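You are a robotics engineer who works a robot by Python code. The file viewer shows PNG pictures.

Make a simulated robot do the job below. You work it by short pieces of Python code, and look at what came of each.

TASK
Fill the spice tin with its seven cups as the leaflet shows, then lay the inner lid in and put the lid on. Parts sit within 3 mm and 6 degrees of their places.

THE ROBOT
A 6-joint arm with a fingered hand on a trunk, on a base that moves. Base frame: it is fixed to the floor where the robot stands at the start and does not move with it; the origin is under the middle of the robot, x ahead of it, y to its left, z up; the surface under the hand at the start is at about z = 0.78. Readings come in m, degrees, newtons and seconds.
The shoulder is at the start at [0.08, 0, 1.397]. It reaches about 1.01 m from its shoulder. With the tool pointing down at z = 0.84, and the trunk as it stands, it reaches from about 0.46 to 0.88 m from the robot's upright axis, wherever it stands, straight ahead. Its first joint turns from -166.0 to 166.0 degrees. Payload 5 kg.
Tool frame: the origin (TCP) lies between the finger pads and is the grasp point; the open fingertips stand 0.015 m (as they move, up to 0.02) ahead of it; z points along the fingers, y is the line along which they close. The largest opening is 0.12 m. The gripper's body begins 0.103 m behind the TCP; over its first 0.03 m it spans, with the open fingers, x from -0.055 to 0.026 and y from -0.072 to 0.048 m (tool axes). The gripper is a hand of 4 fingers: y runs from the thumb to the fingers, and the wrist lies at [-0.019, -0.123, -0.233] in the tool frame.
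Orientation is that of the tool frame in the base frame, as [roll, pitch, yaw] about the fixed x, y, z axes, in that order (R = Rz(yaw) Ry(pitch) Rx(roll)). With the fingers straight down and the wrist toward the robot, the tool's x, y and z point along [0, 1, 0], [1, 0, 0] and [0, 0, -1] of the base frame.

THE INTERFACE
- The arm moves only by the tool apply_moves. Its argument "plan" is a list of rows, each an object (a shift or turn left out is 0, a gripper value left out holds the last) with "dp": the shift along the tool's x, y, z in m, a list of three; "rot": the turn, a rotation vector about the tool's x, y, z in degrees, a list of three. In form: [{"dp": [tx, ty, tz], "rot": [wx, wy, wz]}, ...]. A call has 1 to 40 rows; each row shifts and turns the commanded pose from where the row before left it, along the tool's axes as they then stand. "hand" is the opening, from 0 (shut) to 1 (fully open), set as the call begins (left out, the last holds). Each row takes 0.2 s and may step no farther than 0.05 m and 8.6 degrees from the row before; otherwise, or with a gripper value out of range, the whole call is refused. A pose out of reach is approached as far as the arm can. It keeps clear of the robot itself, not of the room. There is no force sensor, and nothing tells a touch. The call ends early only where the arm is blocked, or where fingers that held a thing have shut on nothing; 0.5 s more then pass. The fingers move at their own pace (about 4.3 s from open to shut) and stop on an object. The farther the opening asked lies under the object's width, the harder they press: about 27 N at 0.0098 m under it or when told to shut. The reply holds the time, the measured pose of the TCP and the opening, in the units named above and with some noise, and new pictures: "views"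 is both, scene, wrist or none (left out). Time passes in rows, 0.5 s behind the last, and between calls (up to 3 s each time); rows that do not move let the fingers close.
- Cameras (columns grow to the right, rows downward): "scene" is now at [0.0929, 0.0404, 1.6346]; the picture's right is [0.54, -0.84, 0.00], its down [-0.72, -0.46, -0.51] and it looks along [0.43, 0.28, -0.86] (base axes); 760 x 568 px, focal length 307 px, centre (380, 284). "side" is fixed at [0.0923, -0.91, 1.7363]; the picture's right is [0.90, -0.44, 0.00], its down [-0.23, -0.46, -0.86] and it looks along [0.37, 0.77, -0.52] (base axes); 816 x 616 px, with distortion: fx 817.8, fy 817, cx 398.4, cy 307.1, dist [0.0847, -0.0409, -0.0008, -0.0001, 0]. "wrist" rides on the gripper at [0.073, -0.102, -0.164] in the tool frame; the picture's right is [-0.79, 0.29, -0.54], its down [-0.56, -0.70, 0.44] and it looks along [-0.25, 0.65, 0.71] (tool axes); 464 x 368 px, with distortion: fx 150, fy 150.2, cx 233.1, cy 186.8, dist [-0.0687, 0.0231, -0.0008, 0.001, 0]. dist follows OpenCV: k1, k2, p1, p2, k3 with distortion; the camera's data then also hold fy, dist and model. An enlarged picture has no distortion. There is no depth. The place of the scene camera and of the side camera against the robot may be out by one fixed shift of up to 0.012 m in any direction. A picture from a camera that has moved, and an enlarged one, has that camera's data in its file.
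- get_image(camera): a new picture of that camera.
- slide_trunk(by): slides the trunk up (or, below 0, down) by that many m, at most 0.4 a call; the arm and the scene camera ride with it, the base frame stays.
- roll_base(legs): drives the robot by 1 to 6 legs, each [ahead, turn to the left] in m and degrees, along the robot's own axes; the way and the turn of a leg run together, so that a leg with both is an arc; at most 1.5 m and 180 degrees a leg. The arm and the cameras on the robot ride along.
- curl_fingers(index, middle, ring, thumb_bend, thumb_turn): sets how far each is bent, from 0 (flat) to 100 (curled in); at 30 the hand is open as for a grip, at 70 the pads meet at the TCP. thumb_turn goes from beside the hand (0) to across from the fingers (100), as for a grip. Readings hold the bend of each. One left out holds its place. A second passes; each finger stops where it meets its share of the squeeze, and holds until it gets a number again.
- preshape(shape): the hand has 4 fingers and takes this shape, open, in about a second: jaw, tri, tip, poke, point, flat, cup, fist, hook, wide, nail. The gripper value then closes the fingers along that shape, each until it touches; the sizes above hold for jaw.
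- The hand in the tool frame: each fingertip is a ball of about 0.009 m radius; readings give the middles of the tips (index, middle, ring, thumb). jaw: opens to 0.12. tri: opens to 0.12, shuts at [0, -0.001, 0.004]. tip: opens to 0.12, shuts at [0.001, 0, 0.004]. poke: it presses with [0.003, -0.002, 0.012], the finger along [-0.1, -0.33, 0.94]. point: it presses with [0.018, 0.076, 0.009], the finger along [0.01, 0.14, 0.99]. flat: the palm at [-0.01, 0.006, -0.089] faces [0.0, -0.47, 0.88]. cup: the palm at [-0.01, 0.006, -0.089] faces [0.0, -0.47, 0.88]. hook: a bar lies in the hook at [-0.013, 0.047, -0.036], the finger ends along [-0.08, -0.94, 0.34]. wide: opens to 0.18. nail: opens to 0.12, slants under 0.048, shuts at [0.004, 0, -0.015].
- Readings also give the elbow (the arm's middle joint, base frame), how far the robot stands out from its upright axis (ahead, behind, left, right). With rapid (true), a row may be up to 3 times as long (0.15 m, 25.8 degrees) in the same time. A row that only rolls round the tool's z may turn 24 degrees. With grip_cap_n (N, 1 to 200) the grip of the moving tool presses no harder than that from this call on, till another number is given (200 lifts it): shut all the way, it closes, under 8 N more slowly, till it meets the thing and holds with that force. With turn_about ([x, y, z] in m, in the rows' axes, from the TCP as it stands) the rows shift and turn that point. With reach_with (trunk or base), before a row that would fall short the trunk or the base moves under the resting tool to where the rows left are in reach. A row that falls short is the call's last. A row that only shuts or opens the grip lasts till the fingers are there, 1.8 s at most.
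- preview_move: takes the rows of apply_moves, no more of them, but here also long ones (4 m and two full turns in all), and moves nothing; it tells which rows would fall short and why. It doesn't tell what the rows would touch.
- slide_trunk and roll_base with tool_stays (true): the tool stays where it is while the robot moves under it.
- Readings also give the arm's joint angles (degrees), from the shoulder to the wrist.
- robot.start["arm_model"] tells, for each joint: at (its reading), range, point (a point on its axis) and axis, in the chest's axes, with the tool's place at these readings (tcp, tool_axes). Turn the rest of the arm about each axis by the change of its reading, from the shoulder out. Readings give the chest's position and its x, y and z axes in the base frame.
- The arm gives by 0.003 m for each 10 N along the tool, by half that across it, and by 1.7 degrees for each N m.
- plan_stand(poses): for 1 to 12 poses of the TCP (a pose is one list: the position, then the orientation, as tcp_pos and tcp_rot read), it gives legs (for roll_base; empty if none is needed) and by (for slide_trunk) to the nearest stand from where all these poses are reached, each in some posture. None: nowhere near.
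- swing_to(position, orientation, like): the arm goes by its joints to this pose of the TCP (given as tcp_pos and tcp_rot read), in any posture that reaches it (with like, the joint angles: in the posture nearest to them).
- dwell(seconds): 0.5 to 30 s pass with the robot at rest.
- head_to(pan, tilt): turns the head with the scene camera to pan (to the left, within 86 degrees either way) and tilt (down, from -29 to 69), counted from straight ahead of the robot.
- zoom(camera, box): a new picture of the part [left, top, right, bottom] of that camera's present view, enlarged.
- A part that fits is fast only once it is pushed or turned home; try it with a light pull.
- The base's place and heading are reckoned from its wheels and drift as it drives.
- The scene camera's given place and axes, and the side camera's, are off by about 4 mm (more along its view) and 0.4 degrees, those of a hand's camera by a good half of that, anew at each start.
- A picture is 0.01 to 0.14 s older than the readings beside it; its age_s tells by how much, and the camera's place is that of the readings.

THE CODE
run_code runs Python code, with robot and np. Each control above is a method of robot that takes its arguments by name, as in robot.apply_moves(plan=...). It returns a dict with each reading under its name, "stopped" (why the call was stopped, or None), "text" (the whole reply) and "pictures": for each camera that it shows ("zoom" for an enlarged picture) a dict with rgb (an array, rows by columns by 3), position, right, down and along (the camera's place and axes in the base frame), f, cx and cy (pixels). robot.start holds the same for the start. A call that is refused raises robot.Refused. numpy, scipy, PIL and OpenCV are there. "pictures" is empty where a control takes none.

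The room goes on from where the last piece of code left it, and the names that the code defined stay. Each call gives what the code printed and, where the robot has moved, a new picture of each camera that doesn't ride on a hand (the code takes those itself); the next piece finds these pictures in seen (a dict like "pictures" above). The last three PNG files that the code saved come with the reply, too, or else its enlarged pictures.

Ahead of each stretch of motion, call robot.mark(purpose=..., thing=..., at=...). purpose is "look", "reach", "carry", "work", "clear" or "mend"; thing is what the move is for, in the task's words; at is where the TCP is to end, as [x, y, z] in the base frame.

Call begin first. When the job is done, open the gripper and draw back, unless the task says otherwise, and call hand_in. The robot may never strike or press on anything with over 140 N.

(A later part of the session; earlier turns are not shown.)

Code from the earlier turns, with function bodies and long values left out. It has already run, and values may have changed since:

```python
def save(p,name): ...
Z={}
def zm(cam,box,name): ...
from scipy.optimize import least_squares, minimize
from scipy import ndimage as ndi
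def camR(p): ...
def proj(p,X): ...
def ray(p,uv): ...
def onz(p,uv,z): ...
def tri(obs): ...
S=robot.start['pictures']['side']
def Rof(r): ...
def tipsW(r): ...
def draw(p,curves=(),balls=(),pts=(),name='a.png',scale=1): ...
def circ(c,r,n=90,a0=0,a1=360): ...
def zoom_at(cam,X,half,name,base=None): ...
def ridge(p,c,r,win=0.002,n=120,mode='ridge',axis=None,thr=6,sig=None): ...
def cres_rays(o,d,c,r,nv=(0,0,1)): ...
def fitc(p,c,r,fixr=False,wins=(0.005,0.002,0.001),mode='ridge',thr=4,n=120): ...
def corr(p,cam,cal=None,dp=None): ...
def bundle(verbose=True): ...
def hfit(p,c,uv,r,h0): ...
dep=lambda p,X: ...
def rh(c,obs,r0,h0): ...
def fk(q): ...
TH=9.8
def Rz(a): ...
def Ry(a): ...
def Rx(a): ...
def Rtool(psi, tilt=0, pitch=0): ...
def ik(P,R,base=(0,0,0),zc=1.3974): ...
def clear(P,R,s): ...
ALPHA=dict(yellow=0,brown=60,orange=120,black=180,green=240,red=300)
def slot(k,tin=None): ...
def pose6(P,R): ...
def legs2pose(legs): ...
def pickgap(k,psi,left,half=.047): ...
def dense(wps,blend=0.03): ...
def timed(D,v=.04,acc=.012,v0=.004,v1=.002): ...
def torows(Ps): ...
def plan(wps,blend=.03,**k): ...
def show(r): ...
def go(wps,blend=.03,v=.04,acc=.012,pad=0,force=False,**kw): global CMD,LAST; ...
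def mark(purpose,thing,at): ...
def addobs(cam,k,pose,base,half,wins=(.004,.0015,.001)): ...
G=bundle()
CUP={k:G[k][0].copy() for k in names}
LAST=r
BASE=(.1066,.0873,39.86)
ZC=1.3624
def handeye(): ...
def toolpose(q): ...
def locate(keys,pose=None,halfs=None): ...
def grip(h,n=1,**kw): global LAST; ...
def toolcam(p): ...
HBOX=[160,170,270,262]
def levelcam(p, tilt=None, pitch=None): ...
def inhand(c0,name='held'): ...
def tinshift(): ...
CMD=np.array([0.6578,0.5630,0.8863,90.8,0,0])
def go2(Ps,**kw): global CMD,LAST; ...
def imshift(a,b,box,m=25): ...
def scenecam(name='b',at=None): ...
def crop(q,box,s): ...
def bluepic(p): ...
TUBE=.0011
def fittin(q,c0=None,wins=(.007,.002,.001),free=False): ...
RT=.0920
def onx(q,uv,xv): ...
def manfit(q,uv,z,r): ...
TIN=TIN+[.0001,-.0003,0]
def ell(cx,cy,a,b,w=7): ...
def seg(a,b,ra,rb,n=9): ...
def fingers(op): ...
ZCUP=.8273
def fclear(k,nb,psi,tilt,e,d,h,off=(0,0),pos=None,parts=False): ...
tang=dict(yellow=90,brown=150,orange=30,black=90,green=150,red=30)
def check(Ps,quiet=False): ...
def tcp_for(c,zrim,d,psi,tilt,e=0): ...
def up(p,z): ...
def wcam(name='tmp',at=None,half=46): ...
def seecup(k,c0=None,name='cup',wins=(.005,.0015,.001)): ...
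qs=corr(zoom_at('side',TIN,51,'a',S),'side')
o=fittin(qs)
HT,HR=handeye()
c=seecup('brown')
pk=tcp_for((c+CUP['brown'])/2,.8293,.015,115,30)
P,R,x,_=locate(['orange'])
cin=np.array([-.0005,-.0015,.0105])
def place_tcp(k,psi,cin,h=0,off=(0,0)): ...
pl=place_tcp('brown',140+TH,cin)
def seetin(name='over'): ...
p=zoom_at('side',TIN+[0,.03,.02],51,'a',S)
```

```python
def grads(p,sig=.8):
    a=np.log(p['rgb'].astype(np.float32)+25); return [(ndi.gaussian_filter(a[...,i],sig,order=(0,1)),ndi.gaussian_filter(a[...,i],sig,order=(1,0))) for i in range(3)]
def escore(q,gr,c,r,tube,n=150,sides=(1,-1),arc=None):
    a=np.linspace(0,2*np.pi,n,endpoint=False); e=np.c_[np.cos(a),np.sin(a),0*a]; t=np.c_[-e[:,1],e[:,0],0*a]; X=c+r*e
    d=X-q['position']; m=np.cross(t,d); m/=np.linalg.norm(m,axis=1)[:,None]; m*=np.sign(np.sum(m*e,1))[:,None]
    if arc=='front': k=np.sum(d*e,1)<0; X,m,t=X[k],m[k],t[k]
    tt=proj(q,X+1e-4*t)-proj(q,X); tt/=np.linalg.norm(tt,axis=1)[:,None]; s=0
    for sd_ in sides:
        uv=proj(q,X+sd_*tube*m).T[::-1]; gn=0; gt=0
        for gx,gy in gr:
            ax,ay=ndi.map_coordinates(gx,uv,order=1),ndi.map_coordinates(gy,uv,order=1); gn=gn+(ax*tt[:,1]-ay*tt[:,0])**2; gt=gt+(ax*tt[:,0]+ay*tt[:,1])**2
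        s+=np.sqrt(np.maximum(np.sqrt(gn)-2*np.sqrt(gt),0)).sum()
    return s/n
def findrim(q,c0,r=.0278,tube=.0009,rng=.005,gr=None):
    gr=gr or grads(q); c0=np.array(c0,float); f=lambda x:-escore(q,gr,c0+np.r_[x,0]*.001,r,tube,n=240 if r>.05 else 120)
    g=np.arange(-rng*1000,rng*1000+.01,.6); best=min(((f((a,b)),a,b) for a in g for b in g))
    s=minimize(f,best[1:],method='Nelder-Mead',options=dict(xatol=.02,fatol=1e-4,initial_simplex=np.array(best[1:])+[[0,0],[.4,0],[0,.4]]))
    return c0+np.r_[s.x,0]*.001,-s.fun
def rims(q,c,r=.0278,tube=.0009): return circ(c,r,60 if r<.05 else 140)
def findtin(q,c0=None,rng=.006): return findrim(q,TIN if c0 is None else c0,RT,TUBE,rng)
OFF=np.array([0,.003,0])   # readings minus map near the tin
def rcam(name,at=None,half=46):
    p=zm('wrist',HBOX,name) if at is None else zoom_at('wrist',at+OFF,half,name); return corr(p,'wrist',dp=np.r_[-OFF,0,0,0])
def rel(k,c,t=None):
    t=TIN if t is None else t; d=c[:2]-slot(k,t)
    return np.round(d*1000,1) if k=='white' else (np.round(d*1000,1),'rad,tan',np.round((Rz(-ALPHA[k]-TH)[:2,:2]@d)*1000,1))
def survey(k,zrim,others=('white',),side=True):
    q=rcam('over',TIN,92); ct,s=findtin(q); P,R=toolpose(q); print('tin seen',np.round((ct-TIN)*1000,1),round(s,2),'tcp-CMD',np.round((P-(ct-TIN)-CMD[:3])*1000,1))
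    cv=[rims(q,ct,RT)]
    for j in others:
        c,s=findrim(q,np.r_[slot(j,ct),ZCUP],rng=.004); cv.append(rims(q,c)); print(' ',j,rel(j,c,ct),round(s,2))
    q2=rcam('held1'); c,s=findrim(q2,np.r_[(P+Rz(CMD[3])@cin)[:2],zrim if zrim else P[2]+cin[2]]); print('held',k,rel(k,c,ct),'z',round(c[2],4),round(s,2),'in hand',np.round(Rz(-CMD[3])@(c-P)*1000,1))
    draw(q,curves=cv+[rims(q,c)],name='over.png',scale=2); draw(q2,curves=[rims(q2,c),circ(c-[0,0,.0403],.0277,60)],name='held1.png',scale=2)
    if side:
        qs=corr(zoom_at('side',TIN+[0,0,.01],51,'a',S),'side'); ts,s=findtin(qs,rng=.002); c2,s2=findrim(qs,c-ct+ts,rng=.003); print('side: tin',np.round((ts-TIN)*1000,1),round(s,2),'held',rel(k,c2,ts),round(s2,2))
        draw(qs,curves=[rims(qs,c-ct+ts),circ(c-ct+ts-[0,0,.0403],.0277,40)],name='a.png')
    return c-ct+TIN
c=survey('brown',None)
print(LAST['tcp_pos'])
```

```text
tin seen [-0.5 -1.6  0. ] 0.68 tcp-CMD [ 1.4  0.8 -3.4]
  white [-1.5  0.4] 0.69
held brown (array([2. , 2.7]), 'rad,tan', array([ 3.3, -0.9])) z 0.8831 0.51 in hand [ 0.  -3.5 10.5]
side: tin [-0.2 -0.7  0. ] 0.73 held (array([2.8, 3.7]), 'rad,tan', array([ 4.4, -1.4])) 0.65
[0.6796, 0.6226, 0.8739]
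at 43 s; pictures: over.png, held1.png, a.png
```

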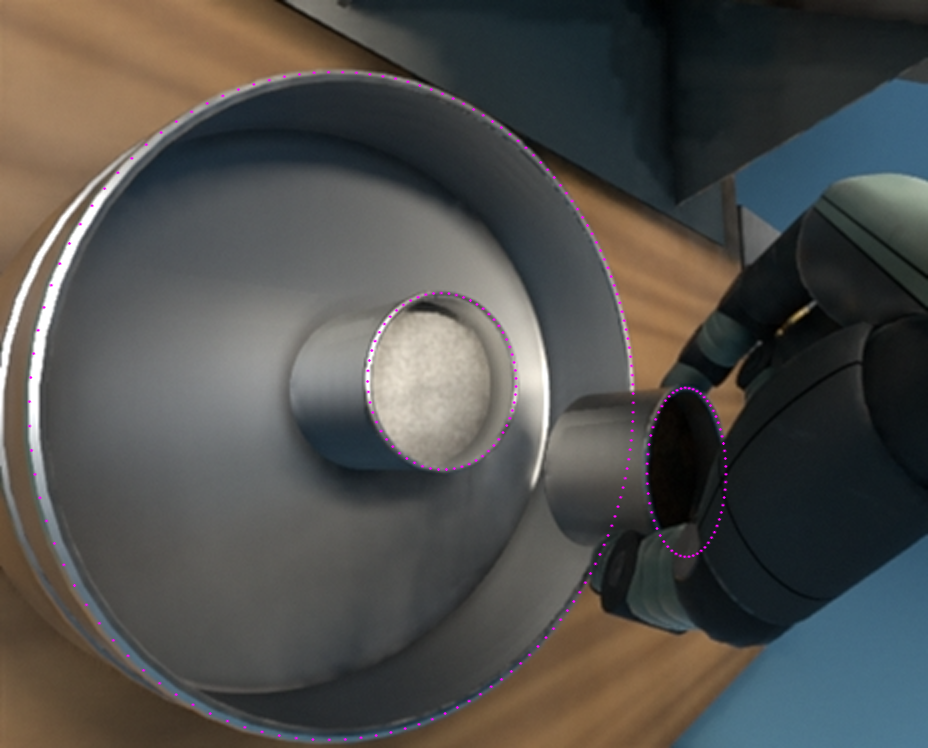

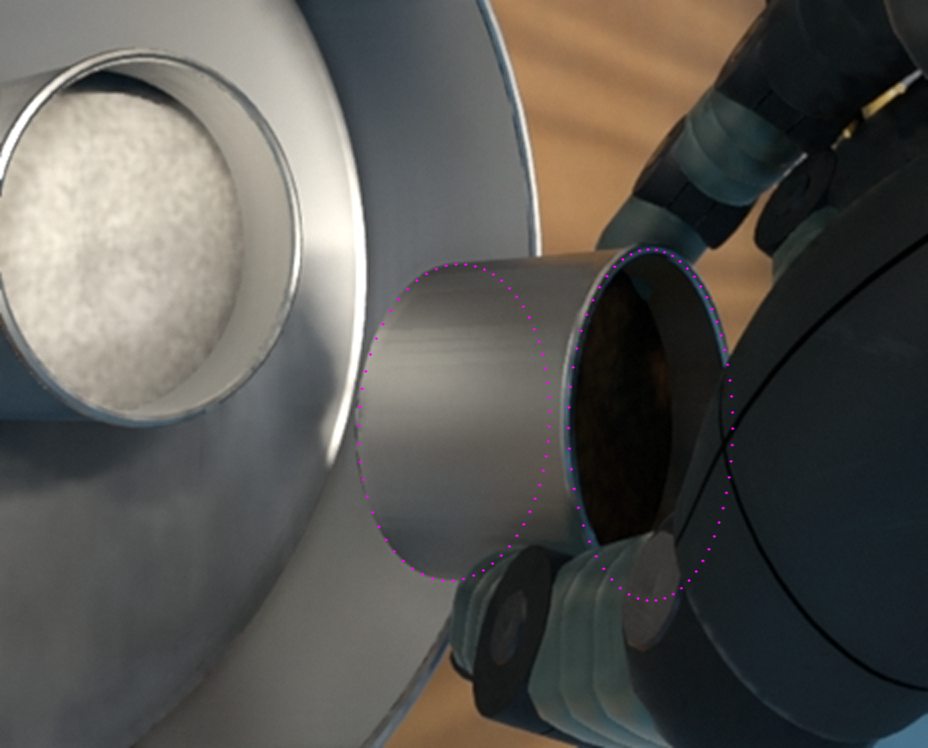

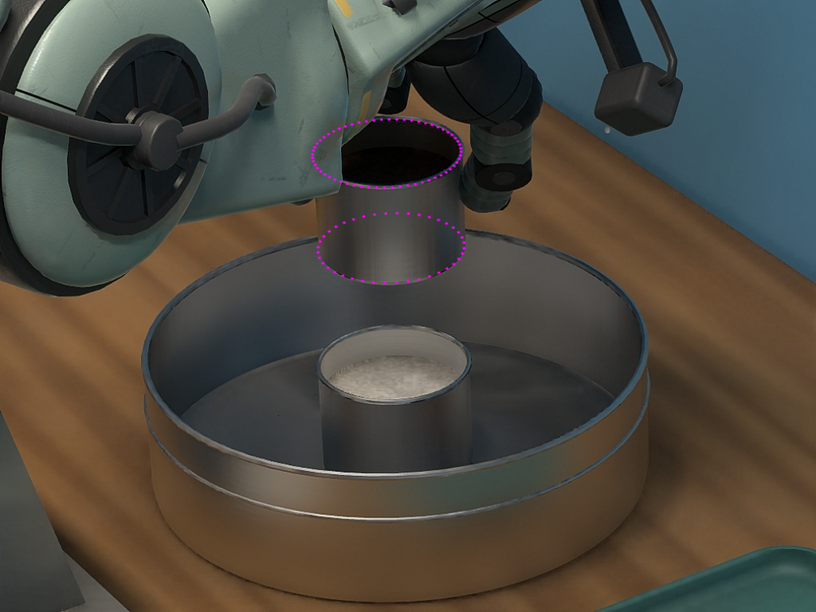

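```python
def findtin3(q):
    ct,s=findtin(q); gr=grads(q); f=lambda x:-escore(q,gr,ct+x*.001,RT,TUBE,240)+.004*x[2]**2
    dv=(ct-q['position']); dv=dv/dv[2]
    best=min((minimize(f,dv*z,method='Nelder-Mead',options=dict(xatol=.02,fatol=1e-4,initial_simplex=dv*z+np.r_[np.zeros((1,3)),np.eye(3)*.4])) for z in (-1.5,-.7,0,.7,1.5)),key=lambda s:s.fun)
    return ct+best.x*.001,-best.fun
def survey(k,zrim=None,others=('white',),side=True):
    global TCP
    q=rcam('over',TIN,92); ct,s=findtin3(q); sh=ct-TIN; q['position']=q['position']-sh; P,R=toolpose(q); TCP=P; print('tin seen',np.round(sh*1000,1),round(s,2),'tcp-CMD',np.round((P-CMD[:3])*1000,1))
    cv=[rims(q,TIN,RT)]
    for j in others:
        c,s=findrim(q,np.r_[slot(j),ZCUP],rng=.004); cv.append(rims(q,c)); print(' ',j,rel(j,c),round(s,2))
    q2=rcam('held1'); q2['position']=q2['position']-sh; c,s=findrim(q2,np.r_[(P+Rz(CMD[3])@cin)[:2],zrim if zrim else P[2]+cin[2]],rng=.004); print('held',k,rel(k,c),'z',round(c[2],4),round(s,2),'in hand',np.round(Rz(-CMD[3])@(c-P)*1000,1))
    draw(q,curves=cv+[rims(q,c)],name='over.png',scale=2); draw(q2,curves=[rims(q2,c),circ(c-[0,0,.0403],.0277,60)],name='held1.png',scale=2)
    if side:
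        qs=corr(zoom_at('side',TIN+[0,0,.01],51,'a',S),'side'); ts,s=findtin(qs,rng=.002); c2,s2=findrim(qs,c-TIN+ts,rng=.003); print('side: tin',np.round((ts-TIN)*1000,1),round(s,2),'held',rel(k,c2,ts),round(s2,2))
        draw(qs,curves=[circ(c-TIN+ts,.0278,30),circ(c-TIN+ts-[0,0,.0403],.0277,30)],name='a.png')
    return c
c=survey('brown',side=False)
d=Rz(ALPHA['brown']+TH)@np.array([-.0024,.0011,0])
tgt=CMD+np.r_[d[:2],ZCUP+.003-.8842,0,0,0]
r=go2(plan([up(tgt,CMD[2]-.004),tgt],blend=.002,v=.012,acc=.004,v0=.002,v1=.001))
c=survey('brown')
```

```text
tin seen [-0.9 -1.5 -0.7] 0.71 tcp-CMD [ 1.7  0.7 -2.8]
  white [-1.5  0.8] 0.7
held brown (array([2.3, 2.6]), 'rad,tan', array([ 3.2, -1.2])) z 0.8837 0.5 in hand [-0.  -3.4 10.5]
  rows 8 q2min 45 q4max 49 q6min -89 Dmax 0.734 net clearance forearm,hand [0.0487 0.1082] [8 7]
t 44.5 stopped None tcp [0.6758, 0.621, 0.82] err mm [-1.   1.3 -2.1] rot err [-0.26  0.55 -0.  ] w 0.0508
   tips [[0.0, 0.0339, 0.0052], [-0.0106, -0.003, -0.0695], [-0.0343, -0.0041, -0.0778], [0.0007, -0.0369, 0.003]] q [9.3, 47.6, 0.0, 34.7, 46.7, -81.9, -136.0] chest [0.1067, 0.0875, 1.3629]
tin seen [-1.2  0.1  0.3] 0.52 tcp-CMD [ 1.3 -1.  -2.4]
  white [-0.7  0.3] 0.64
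held brown (array([-0.3, -1.4]), 'rad,tan', array([-1.4, -0.2])) z 0.8302 0.49 in hand [ 0.  -2.9 10.5]
side: tin [-0.3 -0.7  0. ] 0.67 held (array([-0. , -0.1]), 'rad,tan', array([-0.1, -0. ])) 1.05
at 45 s; pictures: scene, side, over.png, held1.png, a.png
```

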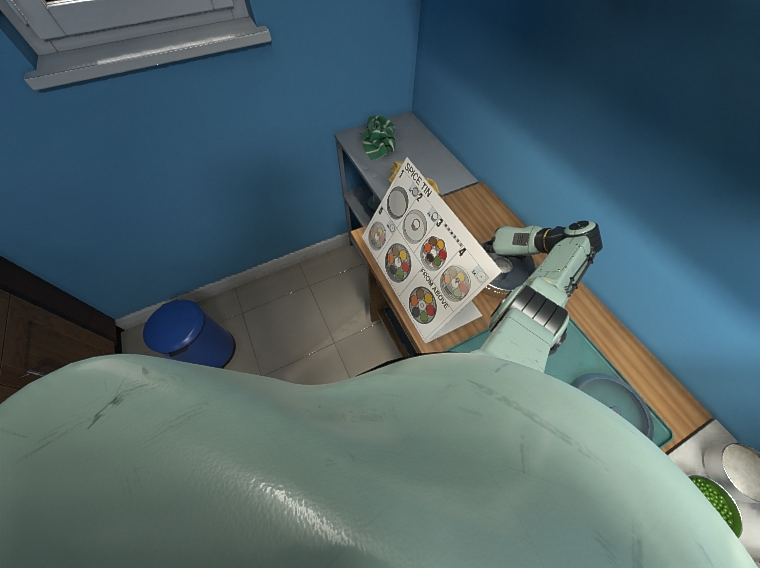

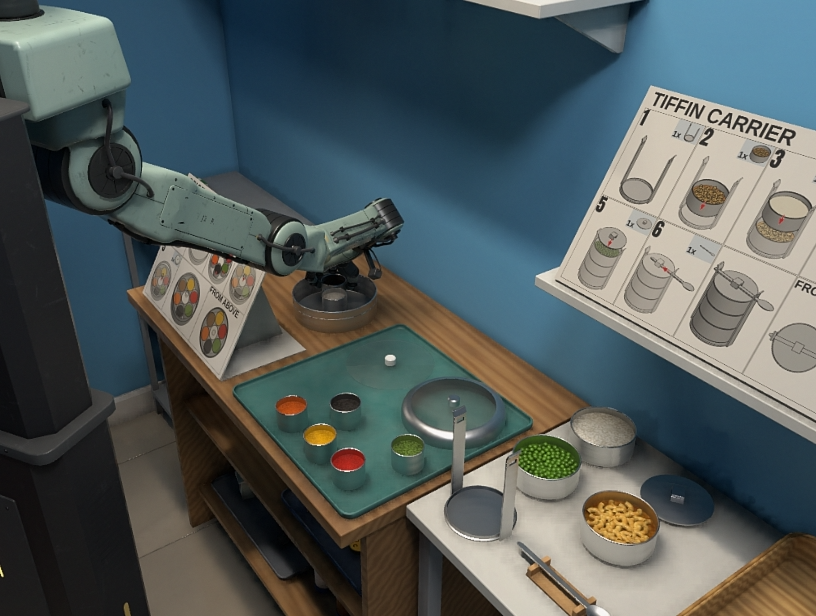

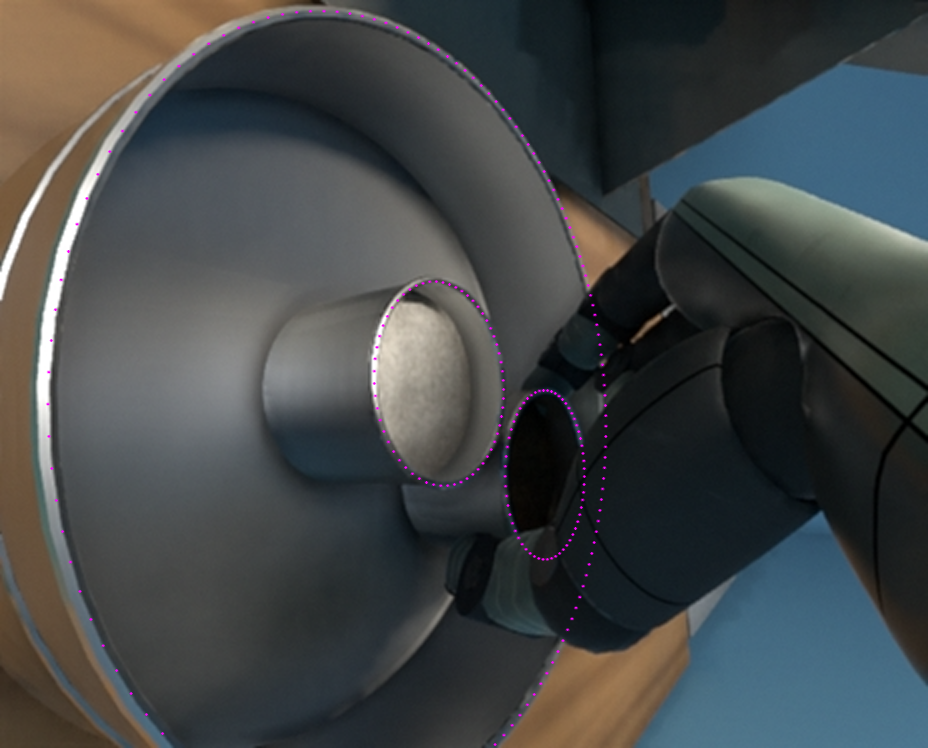

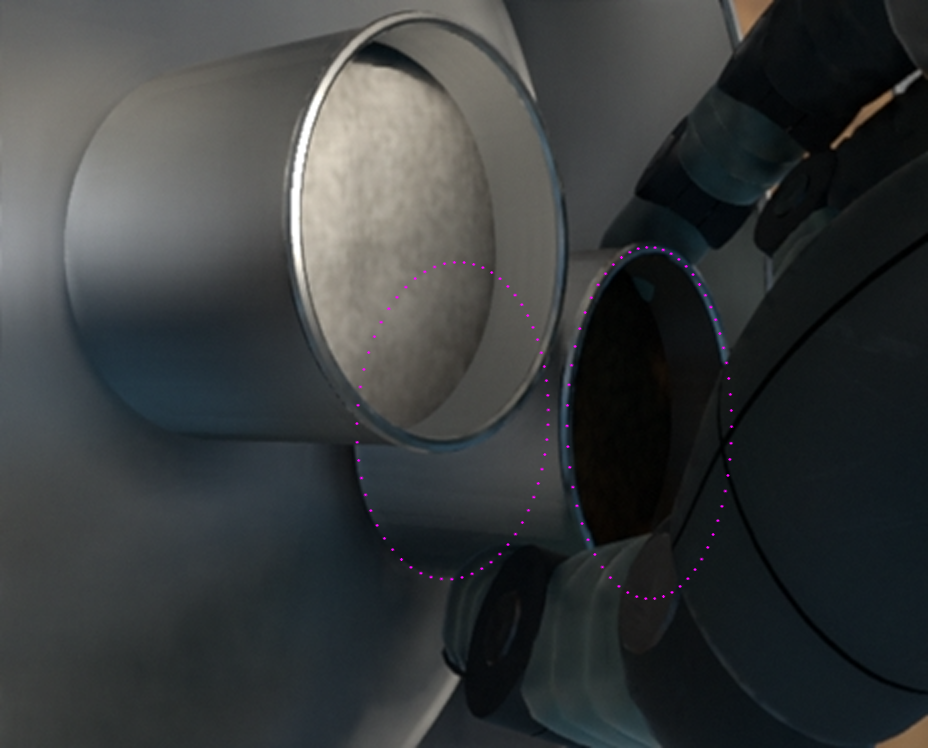

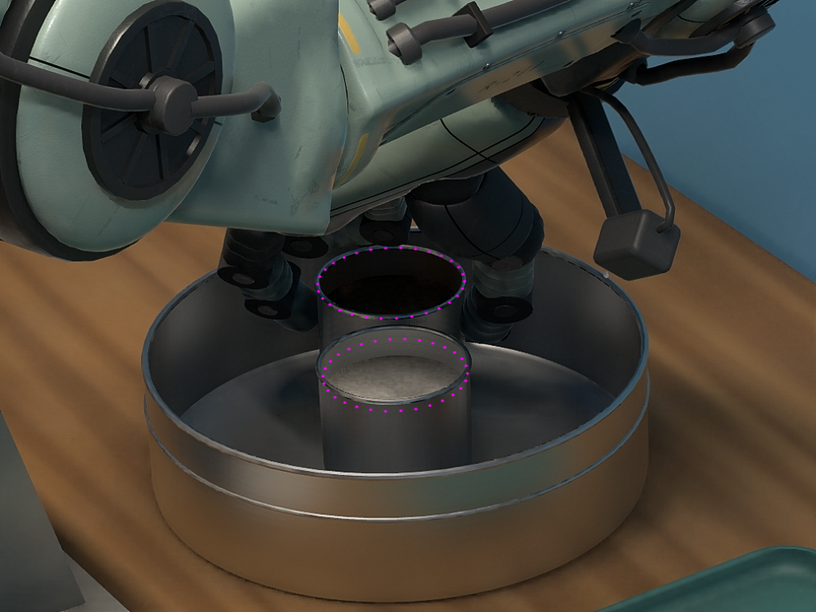

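```python
TIN=TIN+[-.0002,-.0005,0]; G['tin']=(TIN.copy(),RT)
d=Rz(ALPHA['brown']+TH)@np.array([.0005,0,0])
r=go2(plan([CMD+np.r_[d[:2],-.0028,0,0,0]],v=.002,v0=.002))
c=survey('brown',ZCUP)
assert np.linalg.norm(c[:2]-slot('brown'))<.002
mark('clear','brown cup',up(CMD,.87))
r=grip(.058/.12)
c=survey('brown',ZCUP)
POS={'white':TIN[:2]+[-.0007,.0003],'brown':c[:2]}
def search(k,nb,dls,tis,es=(0,),d=.012,hs=(.004,.006,.008,.01,.012),off=(0,0),n=3):
    for h in hs:
        res=[]
        for dl in dls:
            for ti in tis:
                for e in es:
                    m,P_,R_=fclear(k,nb,tang[k]+TH+dl,ti,e,d,h,off=off,pos=POS,parts=True); s=ik(P_,R_,BASE,ZC)
                    if s is None or s['q'][5]<-111: continue
                    res.append((float(round(m.min()*1000,1)),float(tang[k]+dl),ti,float(e*1000),np.round(m*1000,1).tolist(),float(round(clear(P_,R_,s)[0]-.043,3))))
        print('h',h,sorted(res,reverse=True)[:n])
search('orange',['white','brown'],np.arange(8,24,1),(-20,-25,-30))
```

```text
rows 2 q2min 47 q4max 37 q6min -82 Dmax 0.735 net clearance forearm,hand [0.0486 0.1083] [2 0]
t 45.4 stopped None tcp [0.6773, 0.6205, 0.8189] err mm [ 0.3  0.4 -0.4] rot err [-0.26  0.55 -0.  ] w 0.0513
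   tips [[0.0, 0.0339, 0.0052], [-0.0106, -0.003, -0.0695], [-0.0343, -0.0041, -0.0778], [0.0018, -0.0369, 0.0035]] q [9.3, 47.8, 0.0, 33.8, 46.7, -81.4, -136.5] chest [0.1066, 0.0874, 1.3629]
tin seen [ 0.4  0.  -0.3] 0.51 tcp-CMD [ 0.8 -1.9 -1.9]
  white [-0.8  0.3] 0.62
held brown (array([-0.7, -0.2]), 'rad,tan', array([-0.4,  0.6])) z 0.8273 0.5 in hand [ 0.9 -3.7  9.9]
side: tin [-0.  -0.2  0. ] 0.69 held (array([0.5, 1.1]), 'rad,tan', array([ 1.2, -0.1])) 1.04
t 46.5 stopped None tcp [0.6773, 0.6205, 0.8188] err mm [ 0.3  0.4 -0.5] rot err [-0.26  0.55 -0.  ] w 0.0576
   tips [[-0.0013, 0.0379, 0.0051], [-0.0106, -0.003, -0.0695], [-0.0343, -0.0041, -0.0778], [-0.0007, -0.0406, 0.0039]] q [9.3, 47.8, 0.0, 33.8, 46.7, -81.4, -136.5] chest [0.1066, 0.0874, 1.3629]
   bend [50.0, 100.0, 100.0, 51.0, 100.0]
tin seen [ 0.3 -0.1 -0.3] 0.51 tcp-CMD [ 0.8 -1.8 -1.9]
  white [-0.9  0.4] 0.62
held brown (array([-0.5, -0.4]), 'rad,tan', array([-0.5,  0.4])) z 0.8273 0.52 in hand [ 0.6 -3.6  9.9]
side: tin [-0.1 -0.1  0. ] 0.68 held (array([0.5, 1.1]), 'rad,tan', array([ 1.2, -0.1])) 1.05
h 0.004 [(0.0, 44.0, -20, 0.0, [0.0, 18.3, 0.1], 0.023), (-0.1, 47.0, -30, 0.0, [-0.1, 11.3, -0.1], 0.053), (-0.3, 45.0, -25, 0.0, [0.3, 14.9, -0.3], 0.039)]
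h 0.006 [(0.3, 45.0, -25, 0.0, [0.3, 16.6, 0.5], 0.038), (0.2, 46.0, -30, 0.0, [0.5, 13.3, 0.2], 0.052), (0.2, 43.0, -20, 0.0, [0.8, 19.6, 0.2], 0.022)]
h 0.008 [(1.0, 43.0, -20, 0.0, [1.0, 21.4, 1.0], 0.021), (0.8, 44.0, -25, 0.0, [1.1, 17.7, 0.8], 0.037), (0.6, 46.0, -30, 0.0, [0.6, 14.9, 1.1], 0.052)]
h 0.01 [(1.7, 44.0, -25, 0.0, [1.7, 19.5, 1.7], 0.037), (1.6, 43.0, -20, 0.0, [1.6, 22.3, 1.7], 0.021), (1.5, 45.0, -30, 0.0, [1.6, 15.9, 1.5], 0.051)]
h 0.012 [(2.2, 44.0, -25, 0.0, [2.2, 21.2, 2.7], 0.037), (2.2, 43.0, -20, 0.0, [2.2, 22.7, 2.5], 0.021), (2.1, 45.0, -30, 0.0, [2.1, 17.6, 2.6], 0.051)]
at 46 s; pictures: scene, side, over.png, held1.png, a.png
```

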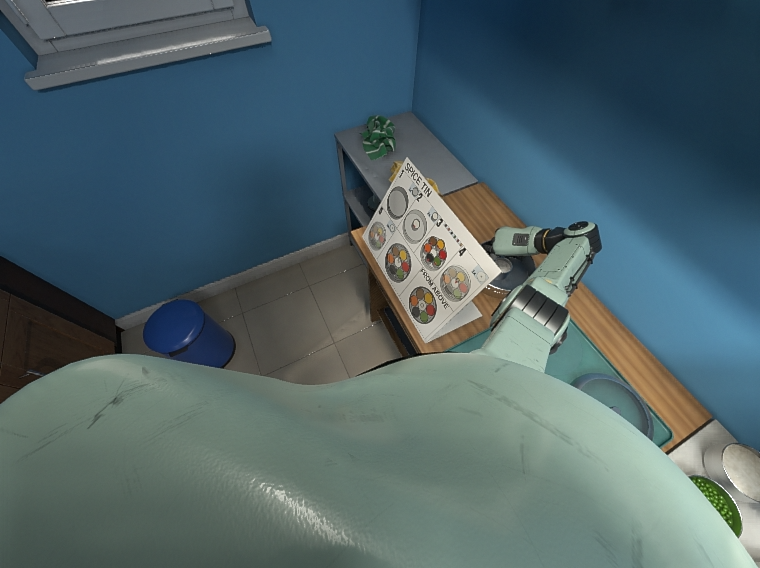

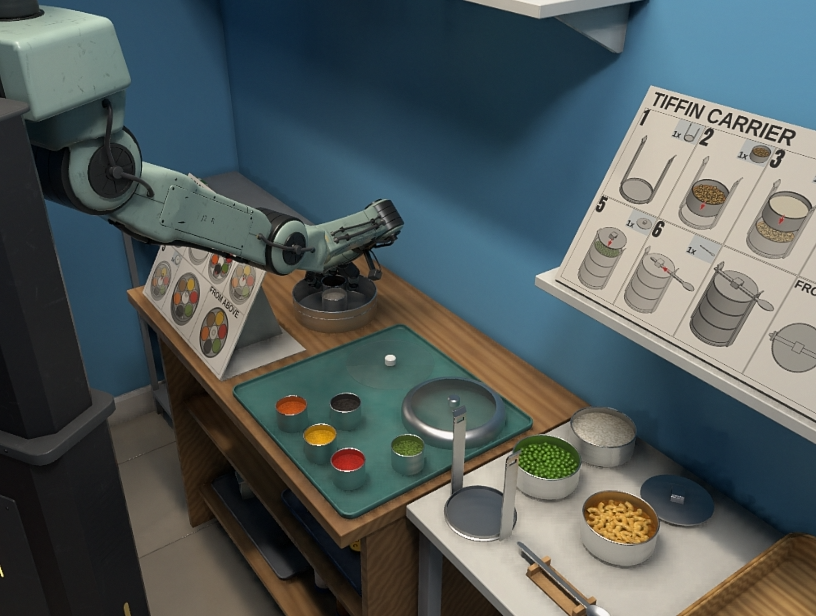

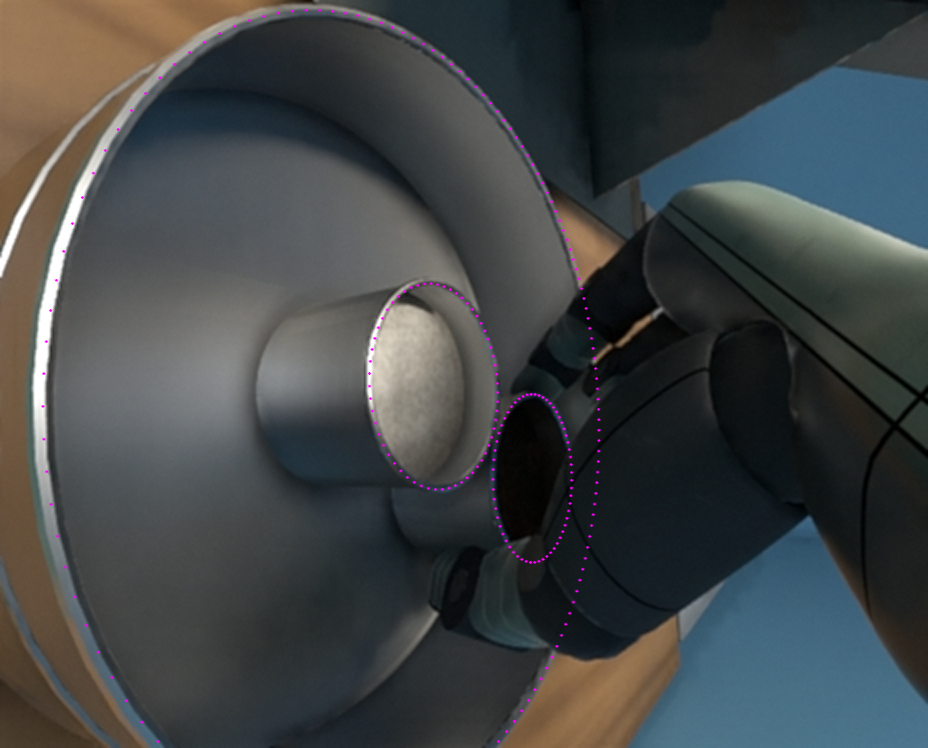

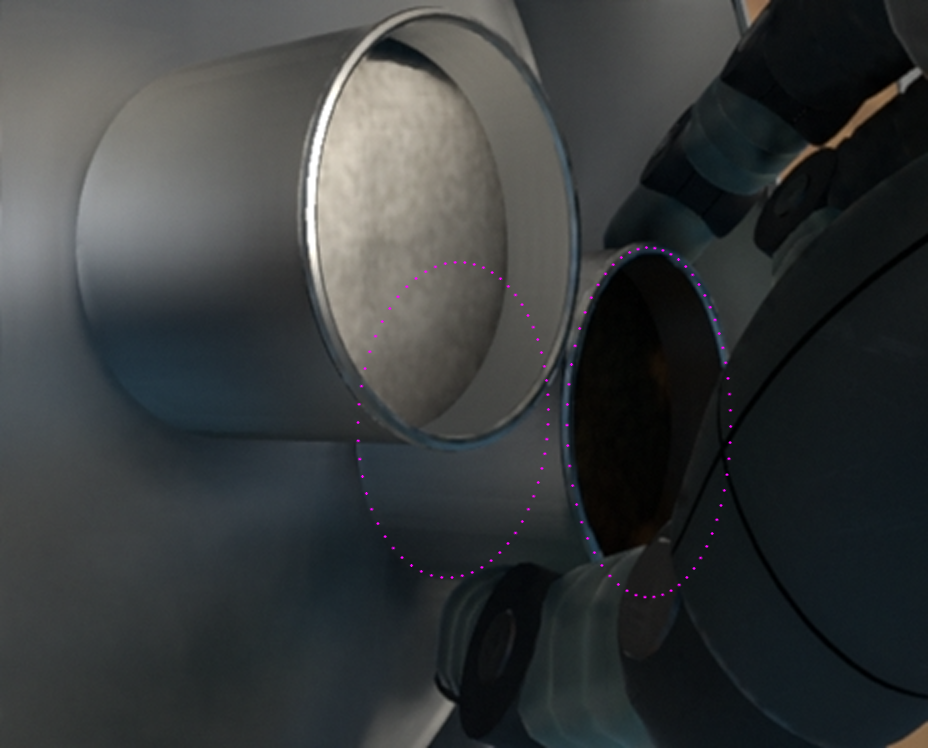

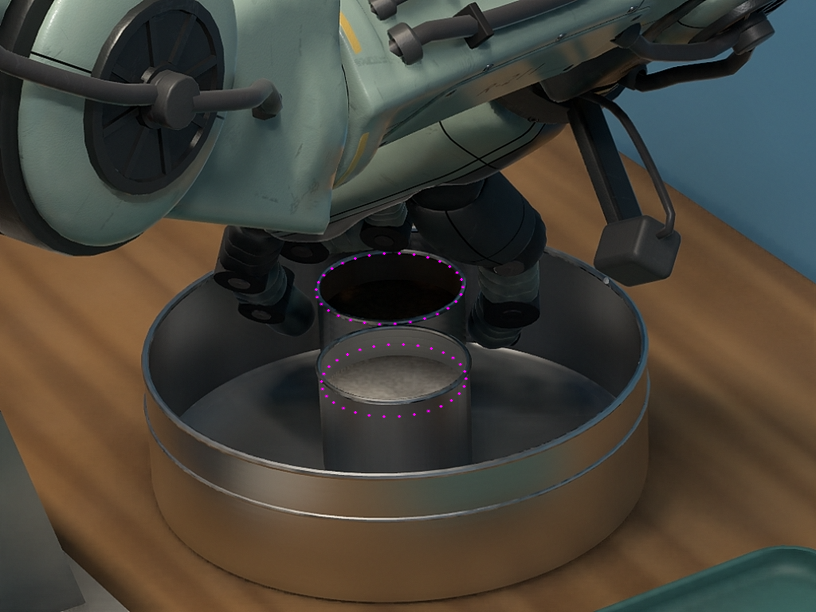

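```python
def rise_and(wps,blend,steps=(.003,.006,.009,.012),**k):
    pre=[CMD.copy()]
    for s_ in steps: pre.append(pre[-1]+[0,0,s_,0,0,0])
    wps=[np.r_[w,np.zeros(6-len(w))] for w in wps]
    return np.r_[pre[:-1],timed(dense([pre[-1]]+wps,blend),v0=steps[-1],**k)]
def sideview(keys,name='a'):
    qs=corr(zoom_at('side',TIN+[0,0,-.01],51,name,S),'side'); gr=grads(qs); ts,s=findrim(qs,TIN,RT,TUBE,.003,gr); print('side: tin',np.round((ts-TIN)*1000,1),round(s,2)); out={}
    for j in keys:
        c,s=findrim(qs,np.r_[slot(j,ts),ZCUP],rng=.004,gr=gr); print('   ',j,rel(j,c,ts),round(s,2)); out[j]=c
    draw(qs,curves=[circ(c,.0278,20) for c in out.values()],name=name+'.png'); return ts,out
def sceneview(keys,name='b'):
    q=corr(zoom_at('scene',TIN,47,name),'scene'); gr=grads(q); ts,s=findrim(q,TIN+[.002,.002,0],RT,TUBE,.004,gr); print('scene: tin',np.round((ts-TIN)*1000,1),round(s,2)); out={}
    for j in keys:
        c,s=findrim(q,np.r_[slot(j,ts),ZCUP],rng=.004,gr=gr); print('   ',j,rel(j,c,ts),round(s,2)); out[j]=c
    draw(q,curves=[circ(c,.0278,20) for c in out.values()],name=name+'.png'); return ts,out
pk=tcp_for(CUP['orange'],.8293,.0125,25,-25)
mark('reach','orange cup',pk)
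Ps=rise_and([up(CMD,.88),[.66,.40,.885,95,5],up(pk,.865)],[.02,.12]); 
print(robot.preview_move(plan=torows(np.r_[Ps,[pk]]))['text'])
r=go2(Ps)
P,R,x,ob7=locate(['orange','black','yellow'],7)
c=seecup('orange')
sideview(['white','brown']); sceneview(['white','brown'])
```

```text
every row is in reach
fingertips at the last pose, as now bent (base frame): [[0.471, 0.243, 0.817], [0.451, 0.189, 0.88], [0.46, 0.166, 0.878], [0.4, 0.211, 0.819]]
  rows 26 q2min -21 q4max 134 q6min -102 Dmax 0.735 net clearance forearm,hand [0.0486 0.0966] [0 9]
t 52.2 stopped None tcp [0.4362, 0.2255, 0.8657] err mm [-0.7  1.1  0.7] rot err [-0.15  0.33 -0.03] w 0.0583
   tips [[-0.0004, 0.0386, 0.0041], [-0.011, -0.0041, -0.0553], [-0.033, -0.0086, -0.0662], [0.0006, -0.0396, 0.0039]] q [58.4, -20.5, 0.0, 134.3, 41.2, -96.4, -23.5] chest [0.1065, 0.0874, 1.3629]
   orange [1.2 1.9 0. ] 72 0.00014
   yellow [1.8 2.3 0. ] 99 0.0002
cam corr [-1.7665 -0.6736  0.4154] [-0.1772 -0.0223 -0.3979] 
true tcp [0.4366 0.2252 0.8648] minus CMD [-0.3369  0.8108 -0.2265] rot [-0.3926  0.4113 -0.3746]
orange seen minus map [ 0.7717 -0.345   0.    ] 110 0.17
side: tin [0.1 0.1 0. ] 0.83
    white [-0.7  1.2] 0.87
    brown (array([0. , 0.8]), 'rad,tan', array([0.8, 0.3])) 0.9
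scene: tin [1.9 2.8 0. ] 0.67
    white [-0.2  0.1] 0.58
    brown (array([ 0.3, -0.5]), 'rad,tan', array([-0.4, -0.4])) 1.11
at 52 s; pictures: scene, side, cup.png, a.png, b.png
```

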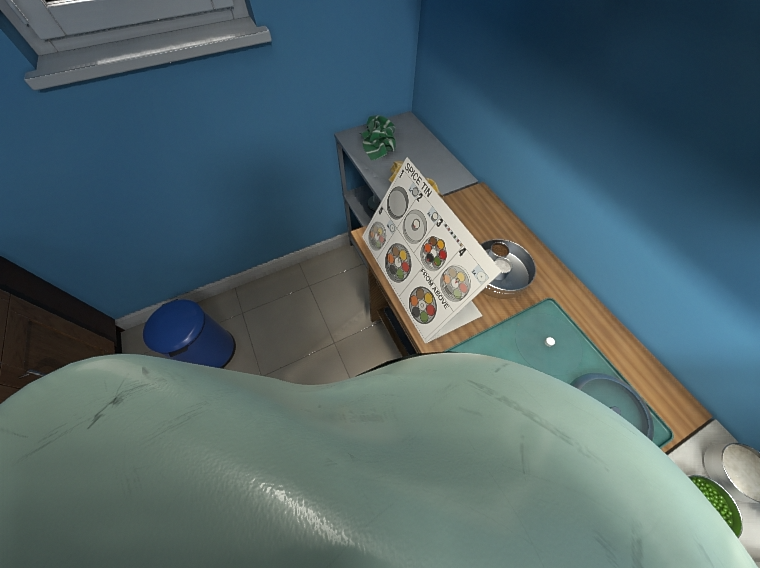

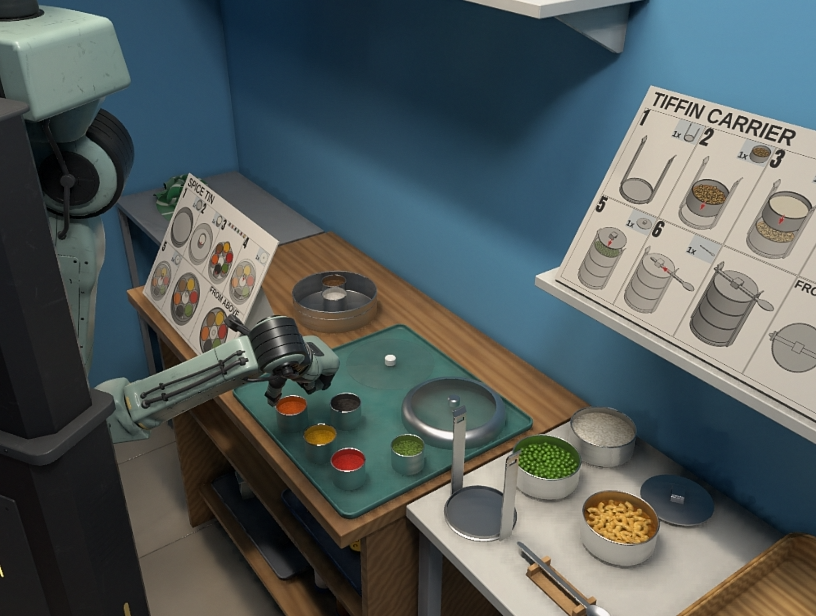

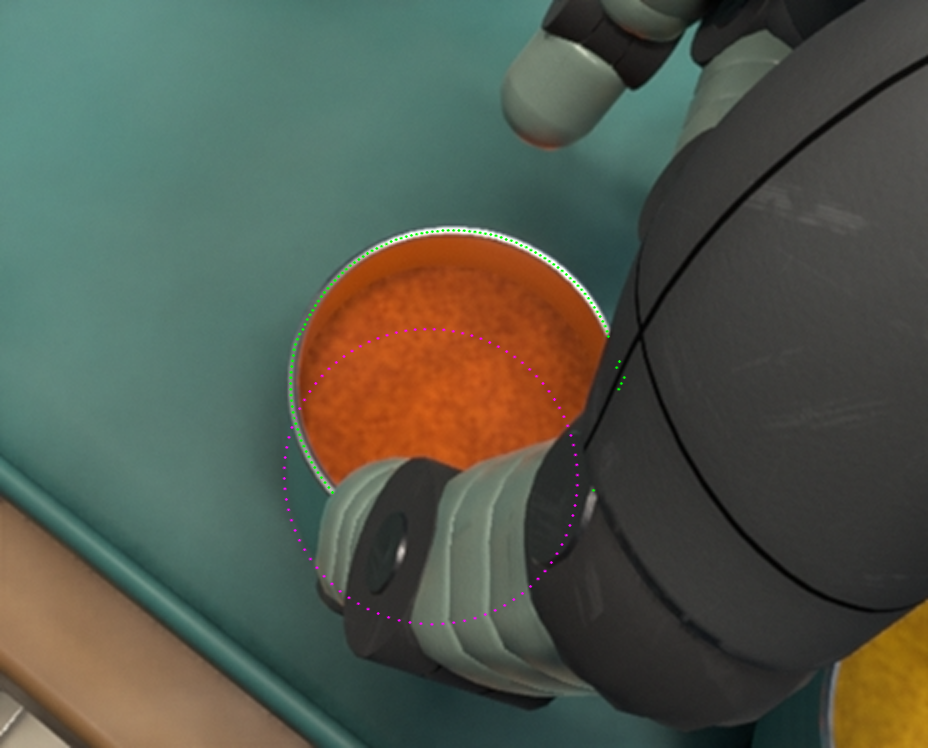

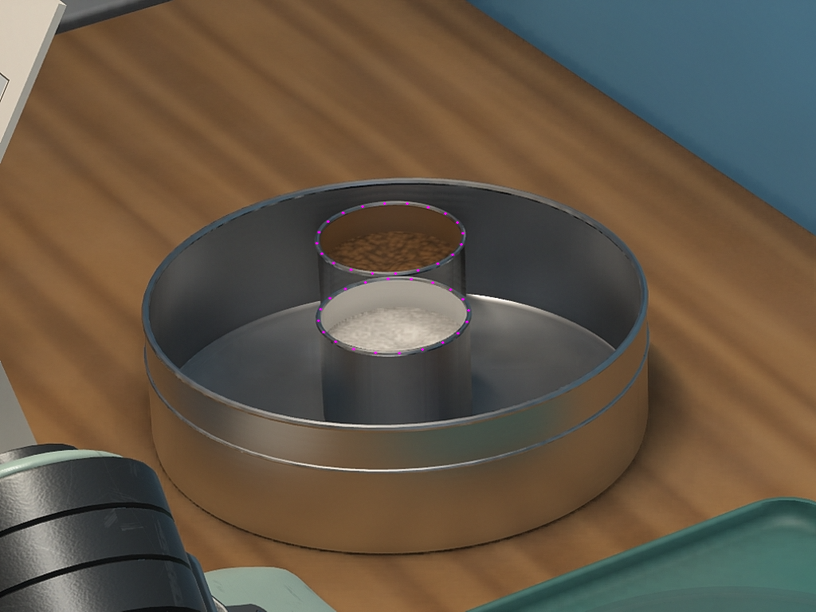

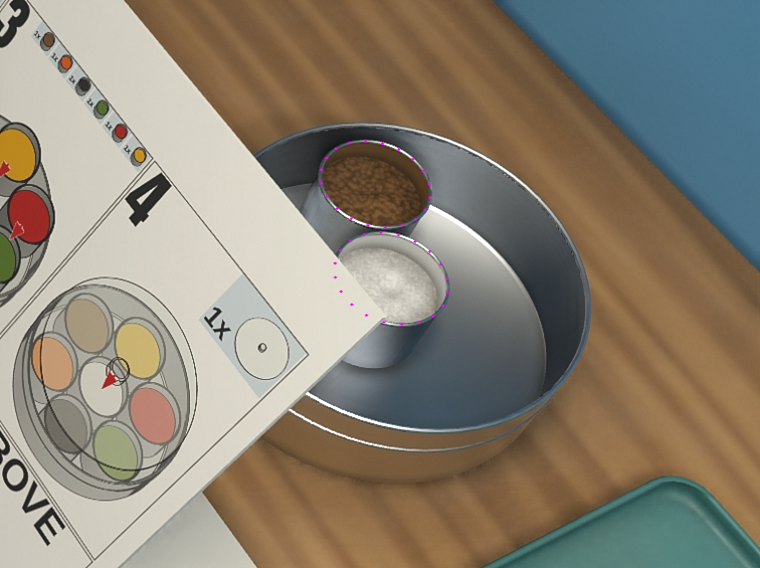

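```python
ZCUP=.8277; POS={'white':TIN[:2]+[-.0007,.0002],'brown':slot('brown')+[-.0001,-.0003]}
def pick(k,c,d,e=0,cap=7):
    global cin
    pk=tcp_for(c,.8293,d,CMD[3],CMD[4],e); pk[:2]+=.0003*Rz(CMD[3])[:2,0]
    go2(plan([pk],v=.012,acc=.004,v0=.003,v1=.0015),hand=.069/.12)
    q=wcam('held0'); c0,s=findrim(q,CUP[k],rng=.004); M=CMD[:3]+Rtool(*CMD[3:])@[0.0002,0,.0046]; dl=Rz(-CMD[3])@(c0-M); print('cup from tips middle (along, across, up)',dl*1000,s)
    if abs(dl[1]+e)>.002: draw(q,curves=[rims(q,c0)],name='held0.png',scale=2); raise RuntimeError('off centre')
    grip(0,grip_cap_n=cap)
    q=wcam('held0'); c0,s=findrim(q,c0,rng=.003); cin=Rz(-CMD[3])@(c0-CMD[:3]); print('in hand',cin*1000,s,'from tips',Rz(-CMD[3])@(c0-M)*1000); Z['ref']=Z['held0']
    draw(q,curves=[rims(q,c0),circ(c0-[0,0,.0403],.0277,40)],name='held0.png',scale=2)
    zoom_at('side',CUP[k],51,'a',S)
pick('orange',CUP['orange']+[.0006,-.0005,0],.0125)
```

```text
rows 7 q2min -22 q4max 134 q6min -96 Dmax 0.404 net clearance forearm,hand [0.2266 0.186 ] [7 0]
t 54.0 stopped None tcp [0.4383, 0.2253, 0.8207] err mm [ 0.5  1.3 -0.2] rot err [-0.27  0.58  0.1 ] w 0.0675
   tips [[0.0002, 0.043, 0.005], [-0.011, -0.0041, -0.0553], [-0.033, -0.0086, -0.0662], [0.0003, -0.0443, 0.0034]] q [58.3, -21.8, 0.0, 127.6, 40.9, -90.4, -28.9] chest [0.1065, 0.0873, 1.3629]
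cup from tips middle (along, across, up) [-0.3698  0.1102 12.5105] 0.8704079618459024
t 55.5 stopped None tcp [0.4384, 0.2253, 0.821] err mm [0.6 1.3 0.1] rot err [-0.14  0.54  0.05] w 0.0507
   tips [[-0.0003, 0.0337, 0.0043], [-0.0111, -0.0045, -0.0622], [-0.0331, -0.008, -0.0703], [-0.0006, -0.0365, 0.0038]] q [58.3, -21.9, 0.0, 127.7, 40.8, -90.4, -28.8] chest [0.1065, 0.0873, 1.3629]
   bend [53.0, 96.0, 98.0, 53.0, 100.0]
in hand [-0.7731  2.2     8.426 ] 0.7917208706296177 from tips [-0.7731  0.0747 12.5105]
at 56 s; pictures: scene, side, held0.png, a.png
```

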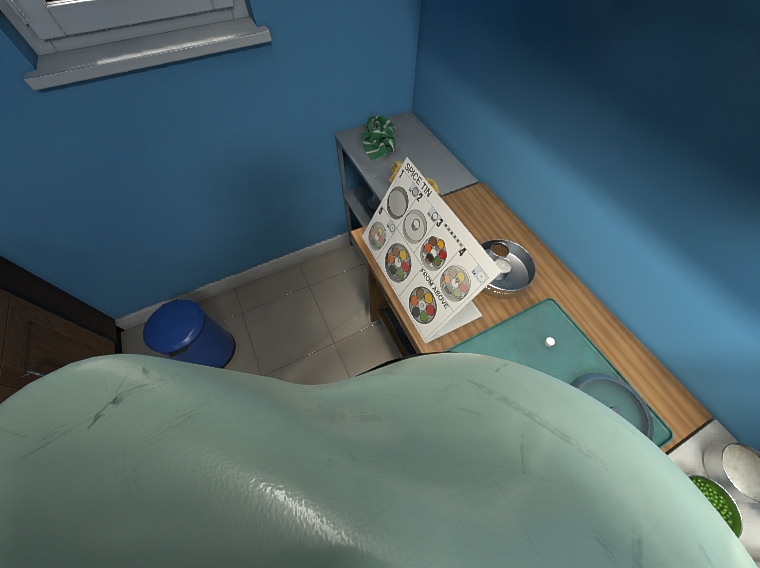

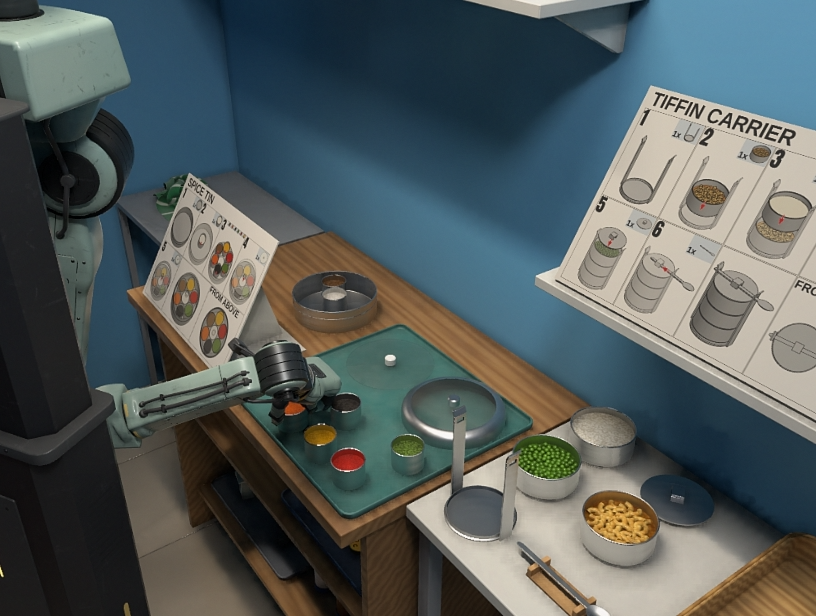

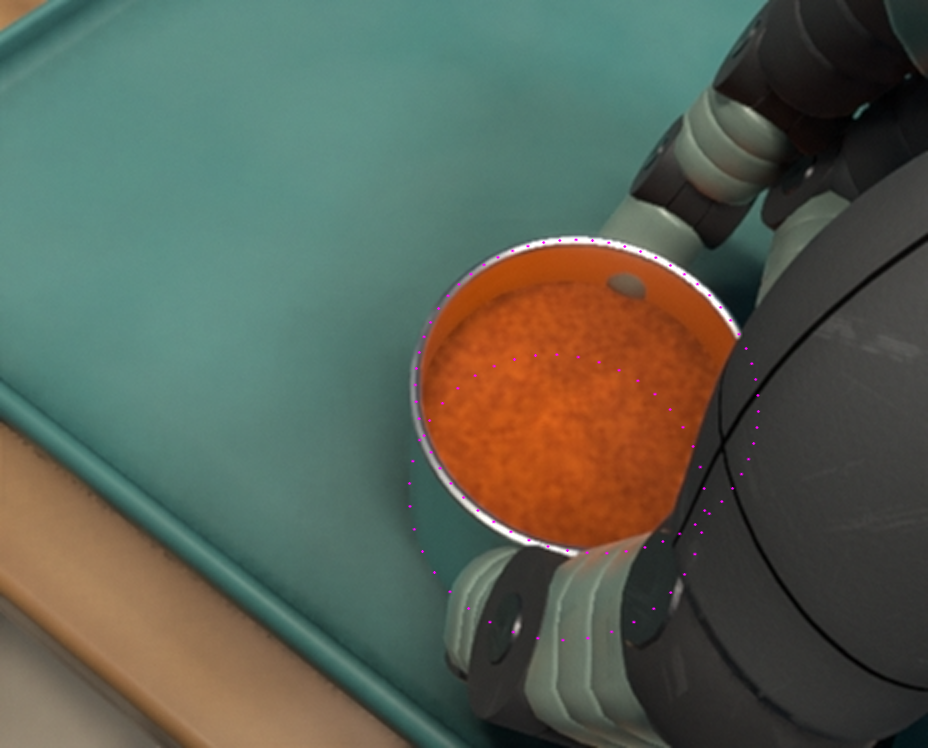

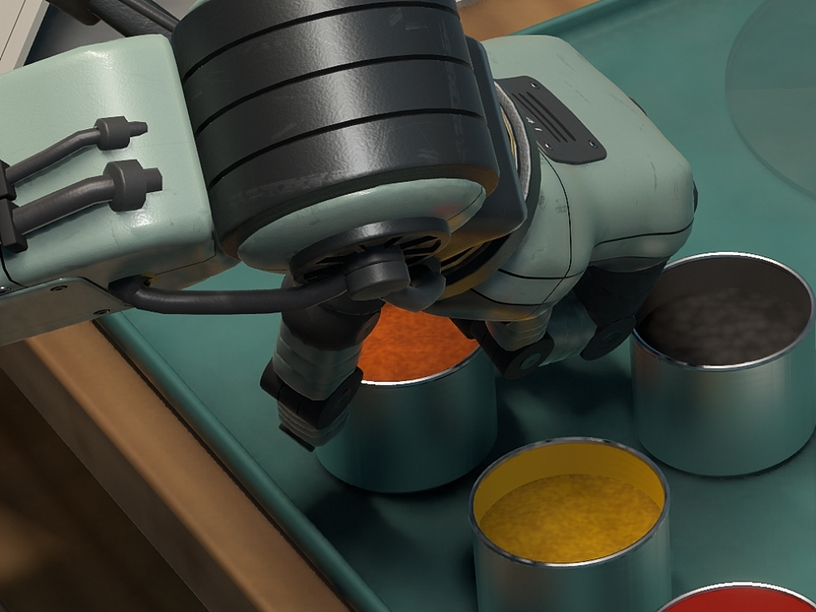

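```python
pl=place_tcp('orange',44.3+TH,cin,.007)
mark('carry','orange cup',pl)
Ps=plan([up(CMD,.885),[.69,.39,.888,52,-25,0],up(pl,.878)],blend=[.02,.13],v=.035,acc=.009,v1=.001)
r=go2(Ps)
c=survey('orange',others=('white','brown'))
```

```text
rows 21 q2min -22 q4max 135 q6min -98 Dmax 0.633 net clearance forearm,hand [0.032  0.0469] [21 21]
t 60.1 stopped None tcp [0.6225, 0.6132, 0.8761] err mm [-0.9  1.9 -1.9] rot err [-0.39  0.54 -0.2 ] w 0.0496
   tips [[-0.0004, 0.0334, 0.0049], [-0.0116, -0.0032, -0.0691], [-0.0331, -0.0041, -0.0779], [0.0004, -0.0362, 0.0042]] q [7.3, 29.0, 0.0, 76.9, 33.1, -77.6, -11.6] chest [0.1066, 0.0874, 1.3629]
tin seen [ 1.4  0.7 -0.7] 0.7 tcp-CMD [-1.1 -2.3  0. ]
  white [-1.6 -0.7] 0.41
  brown (array([-1.1,  0.2]), 'rad,tan', array([-0.2,  1.1])) 0.09
held orange (array([-2.3, -3.8]), 'rad,tan', array([-1.4,  4.1])) z 0.8865 0.58 in hand [-2.6  2.3  8.4]
side: tin [ 0.2 -0.1  0. ] 0.7 held (array([-2.3, -6.8]), 'rad,tan', array([-3.8,  6.1])) 0.26
at 60 s; pictures: scene, side, over.png, held1.png, a.png
```

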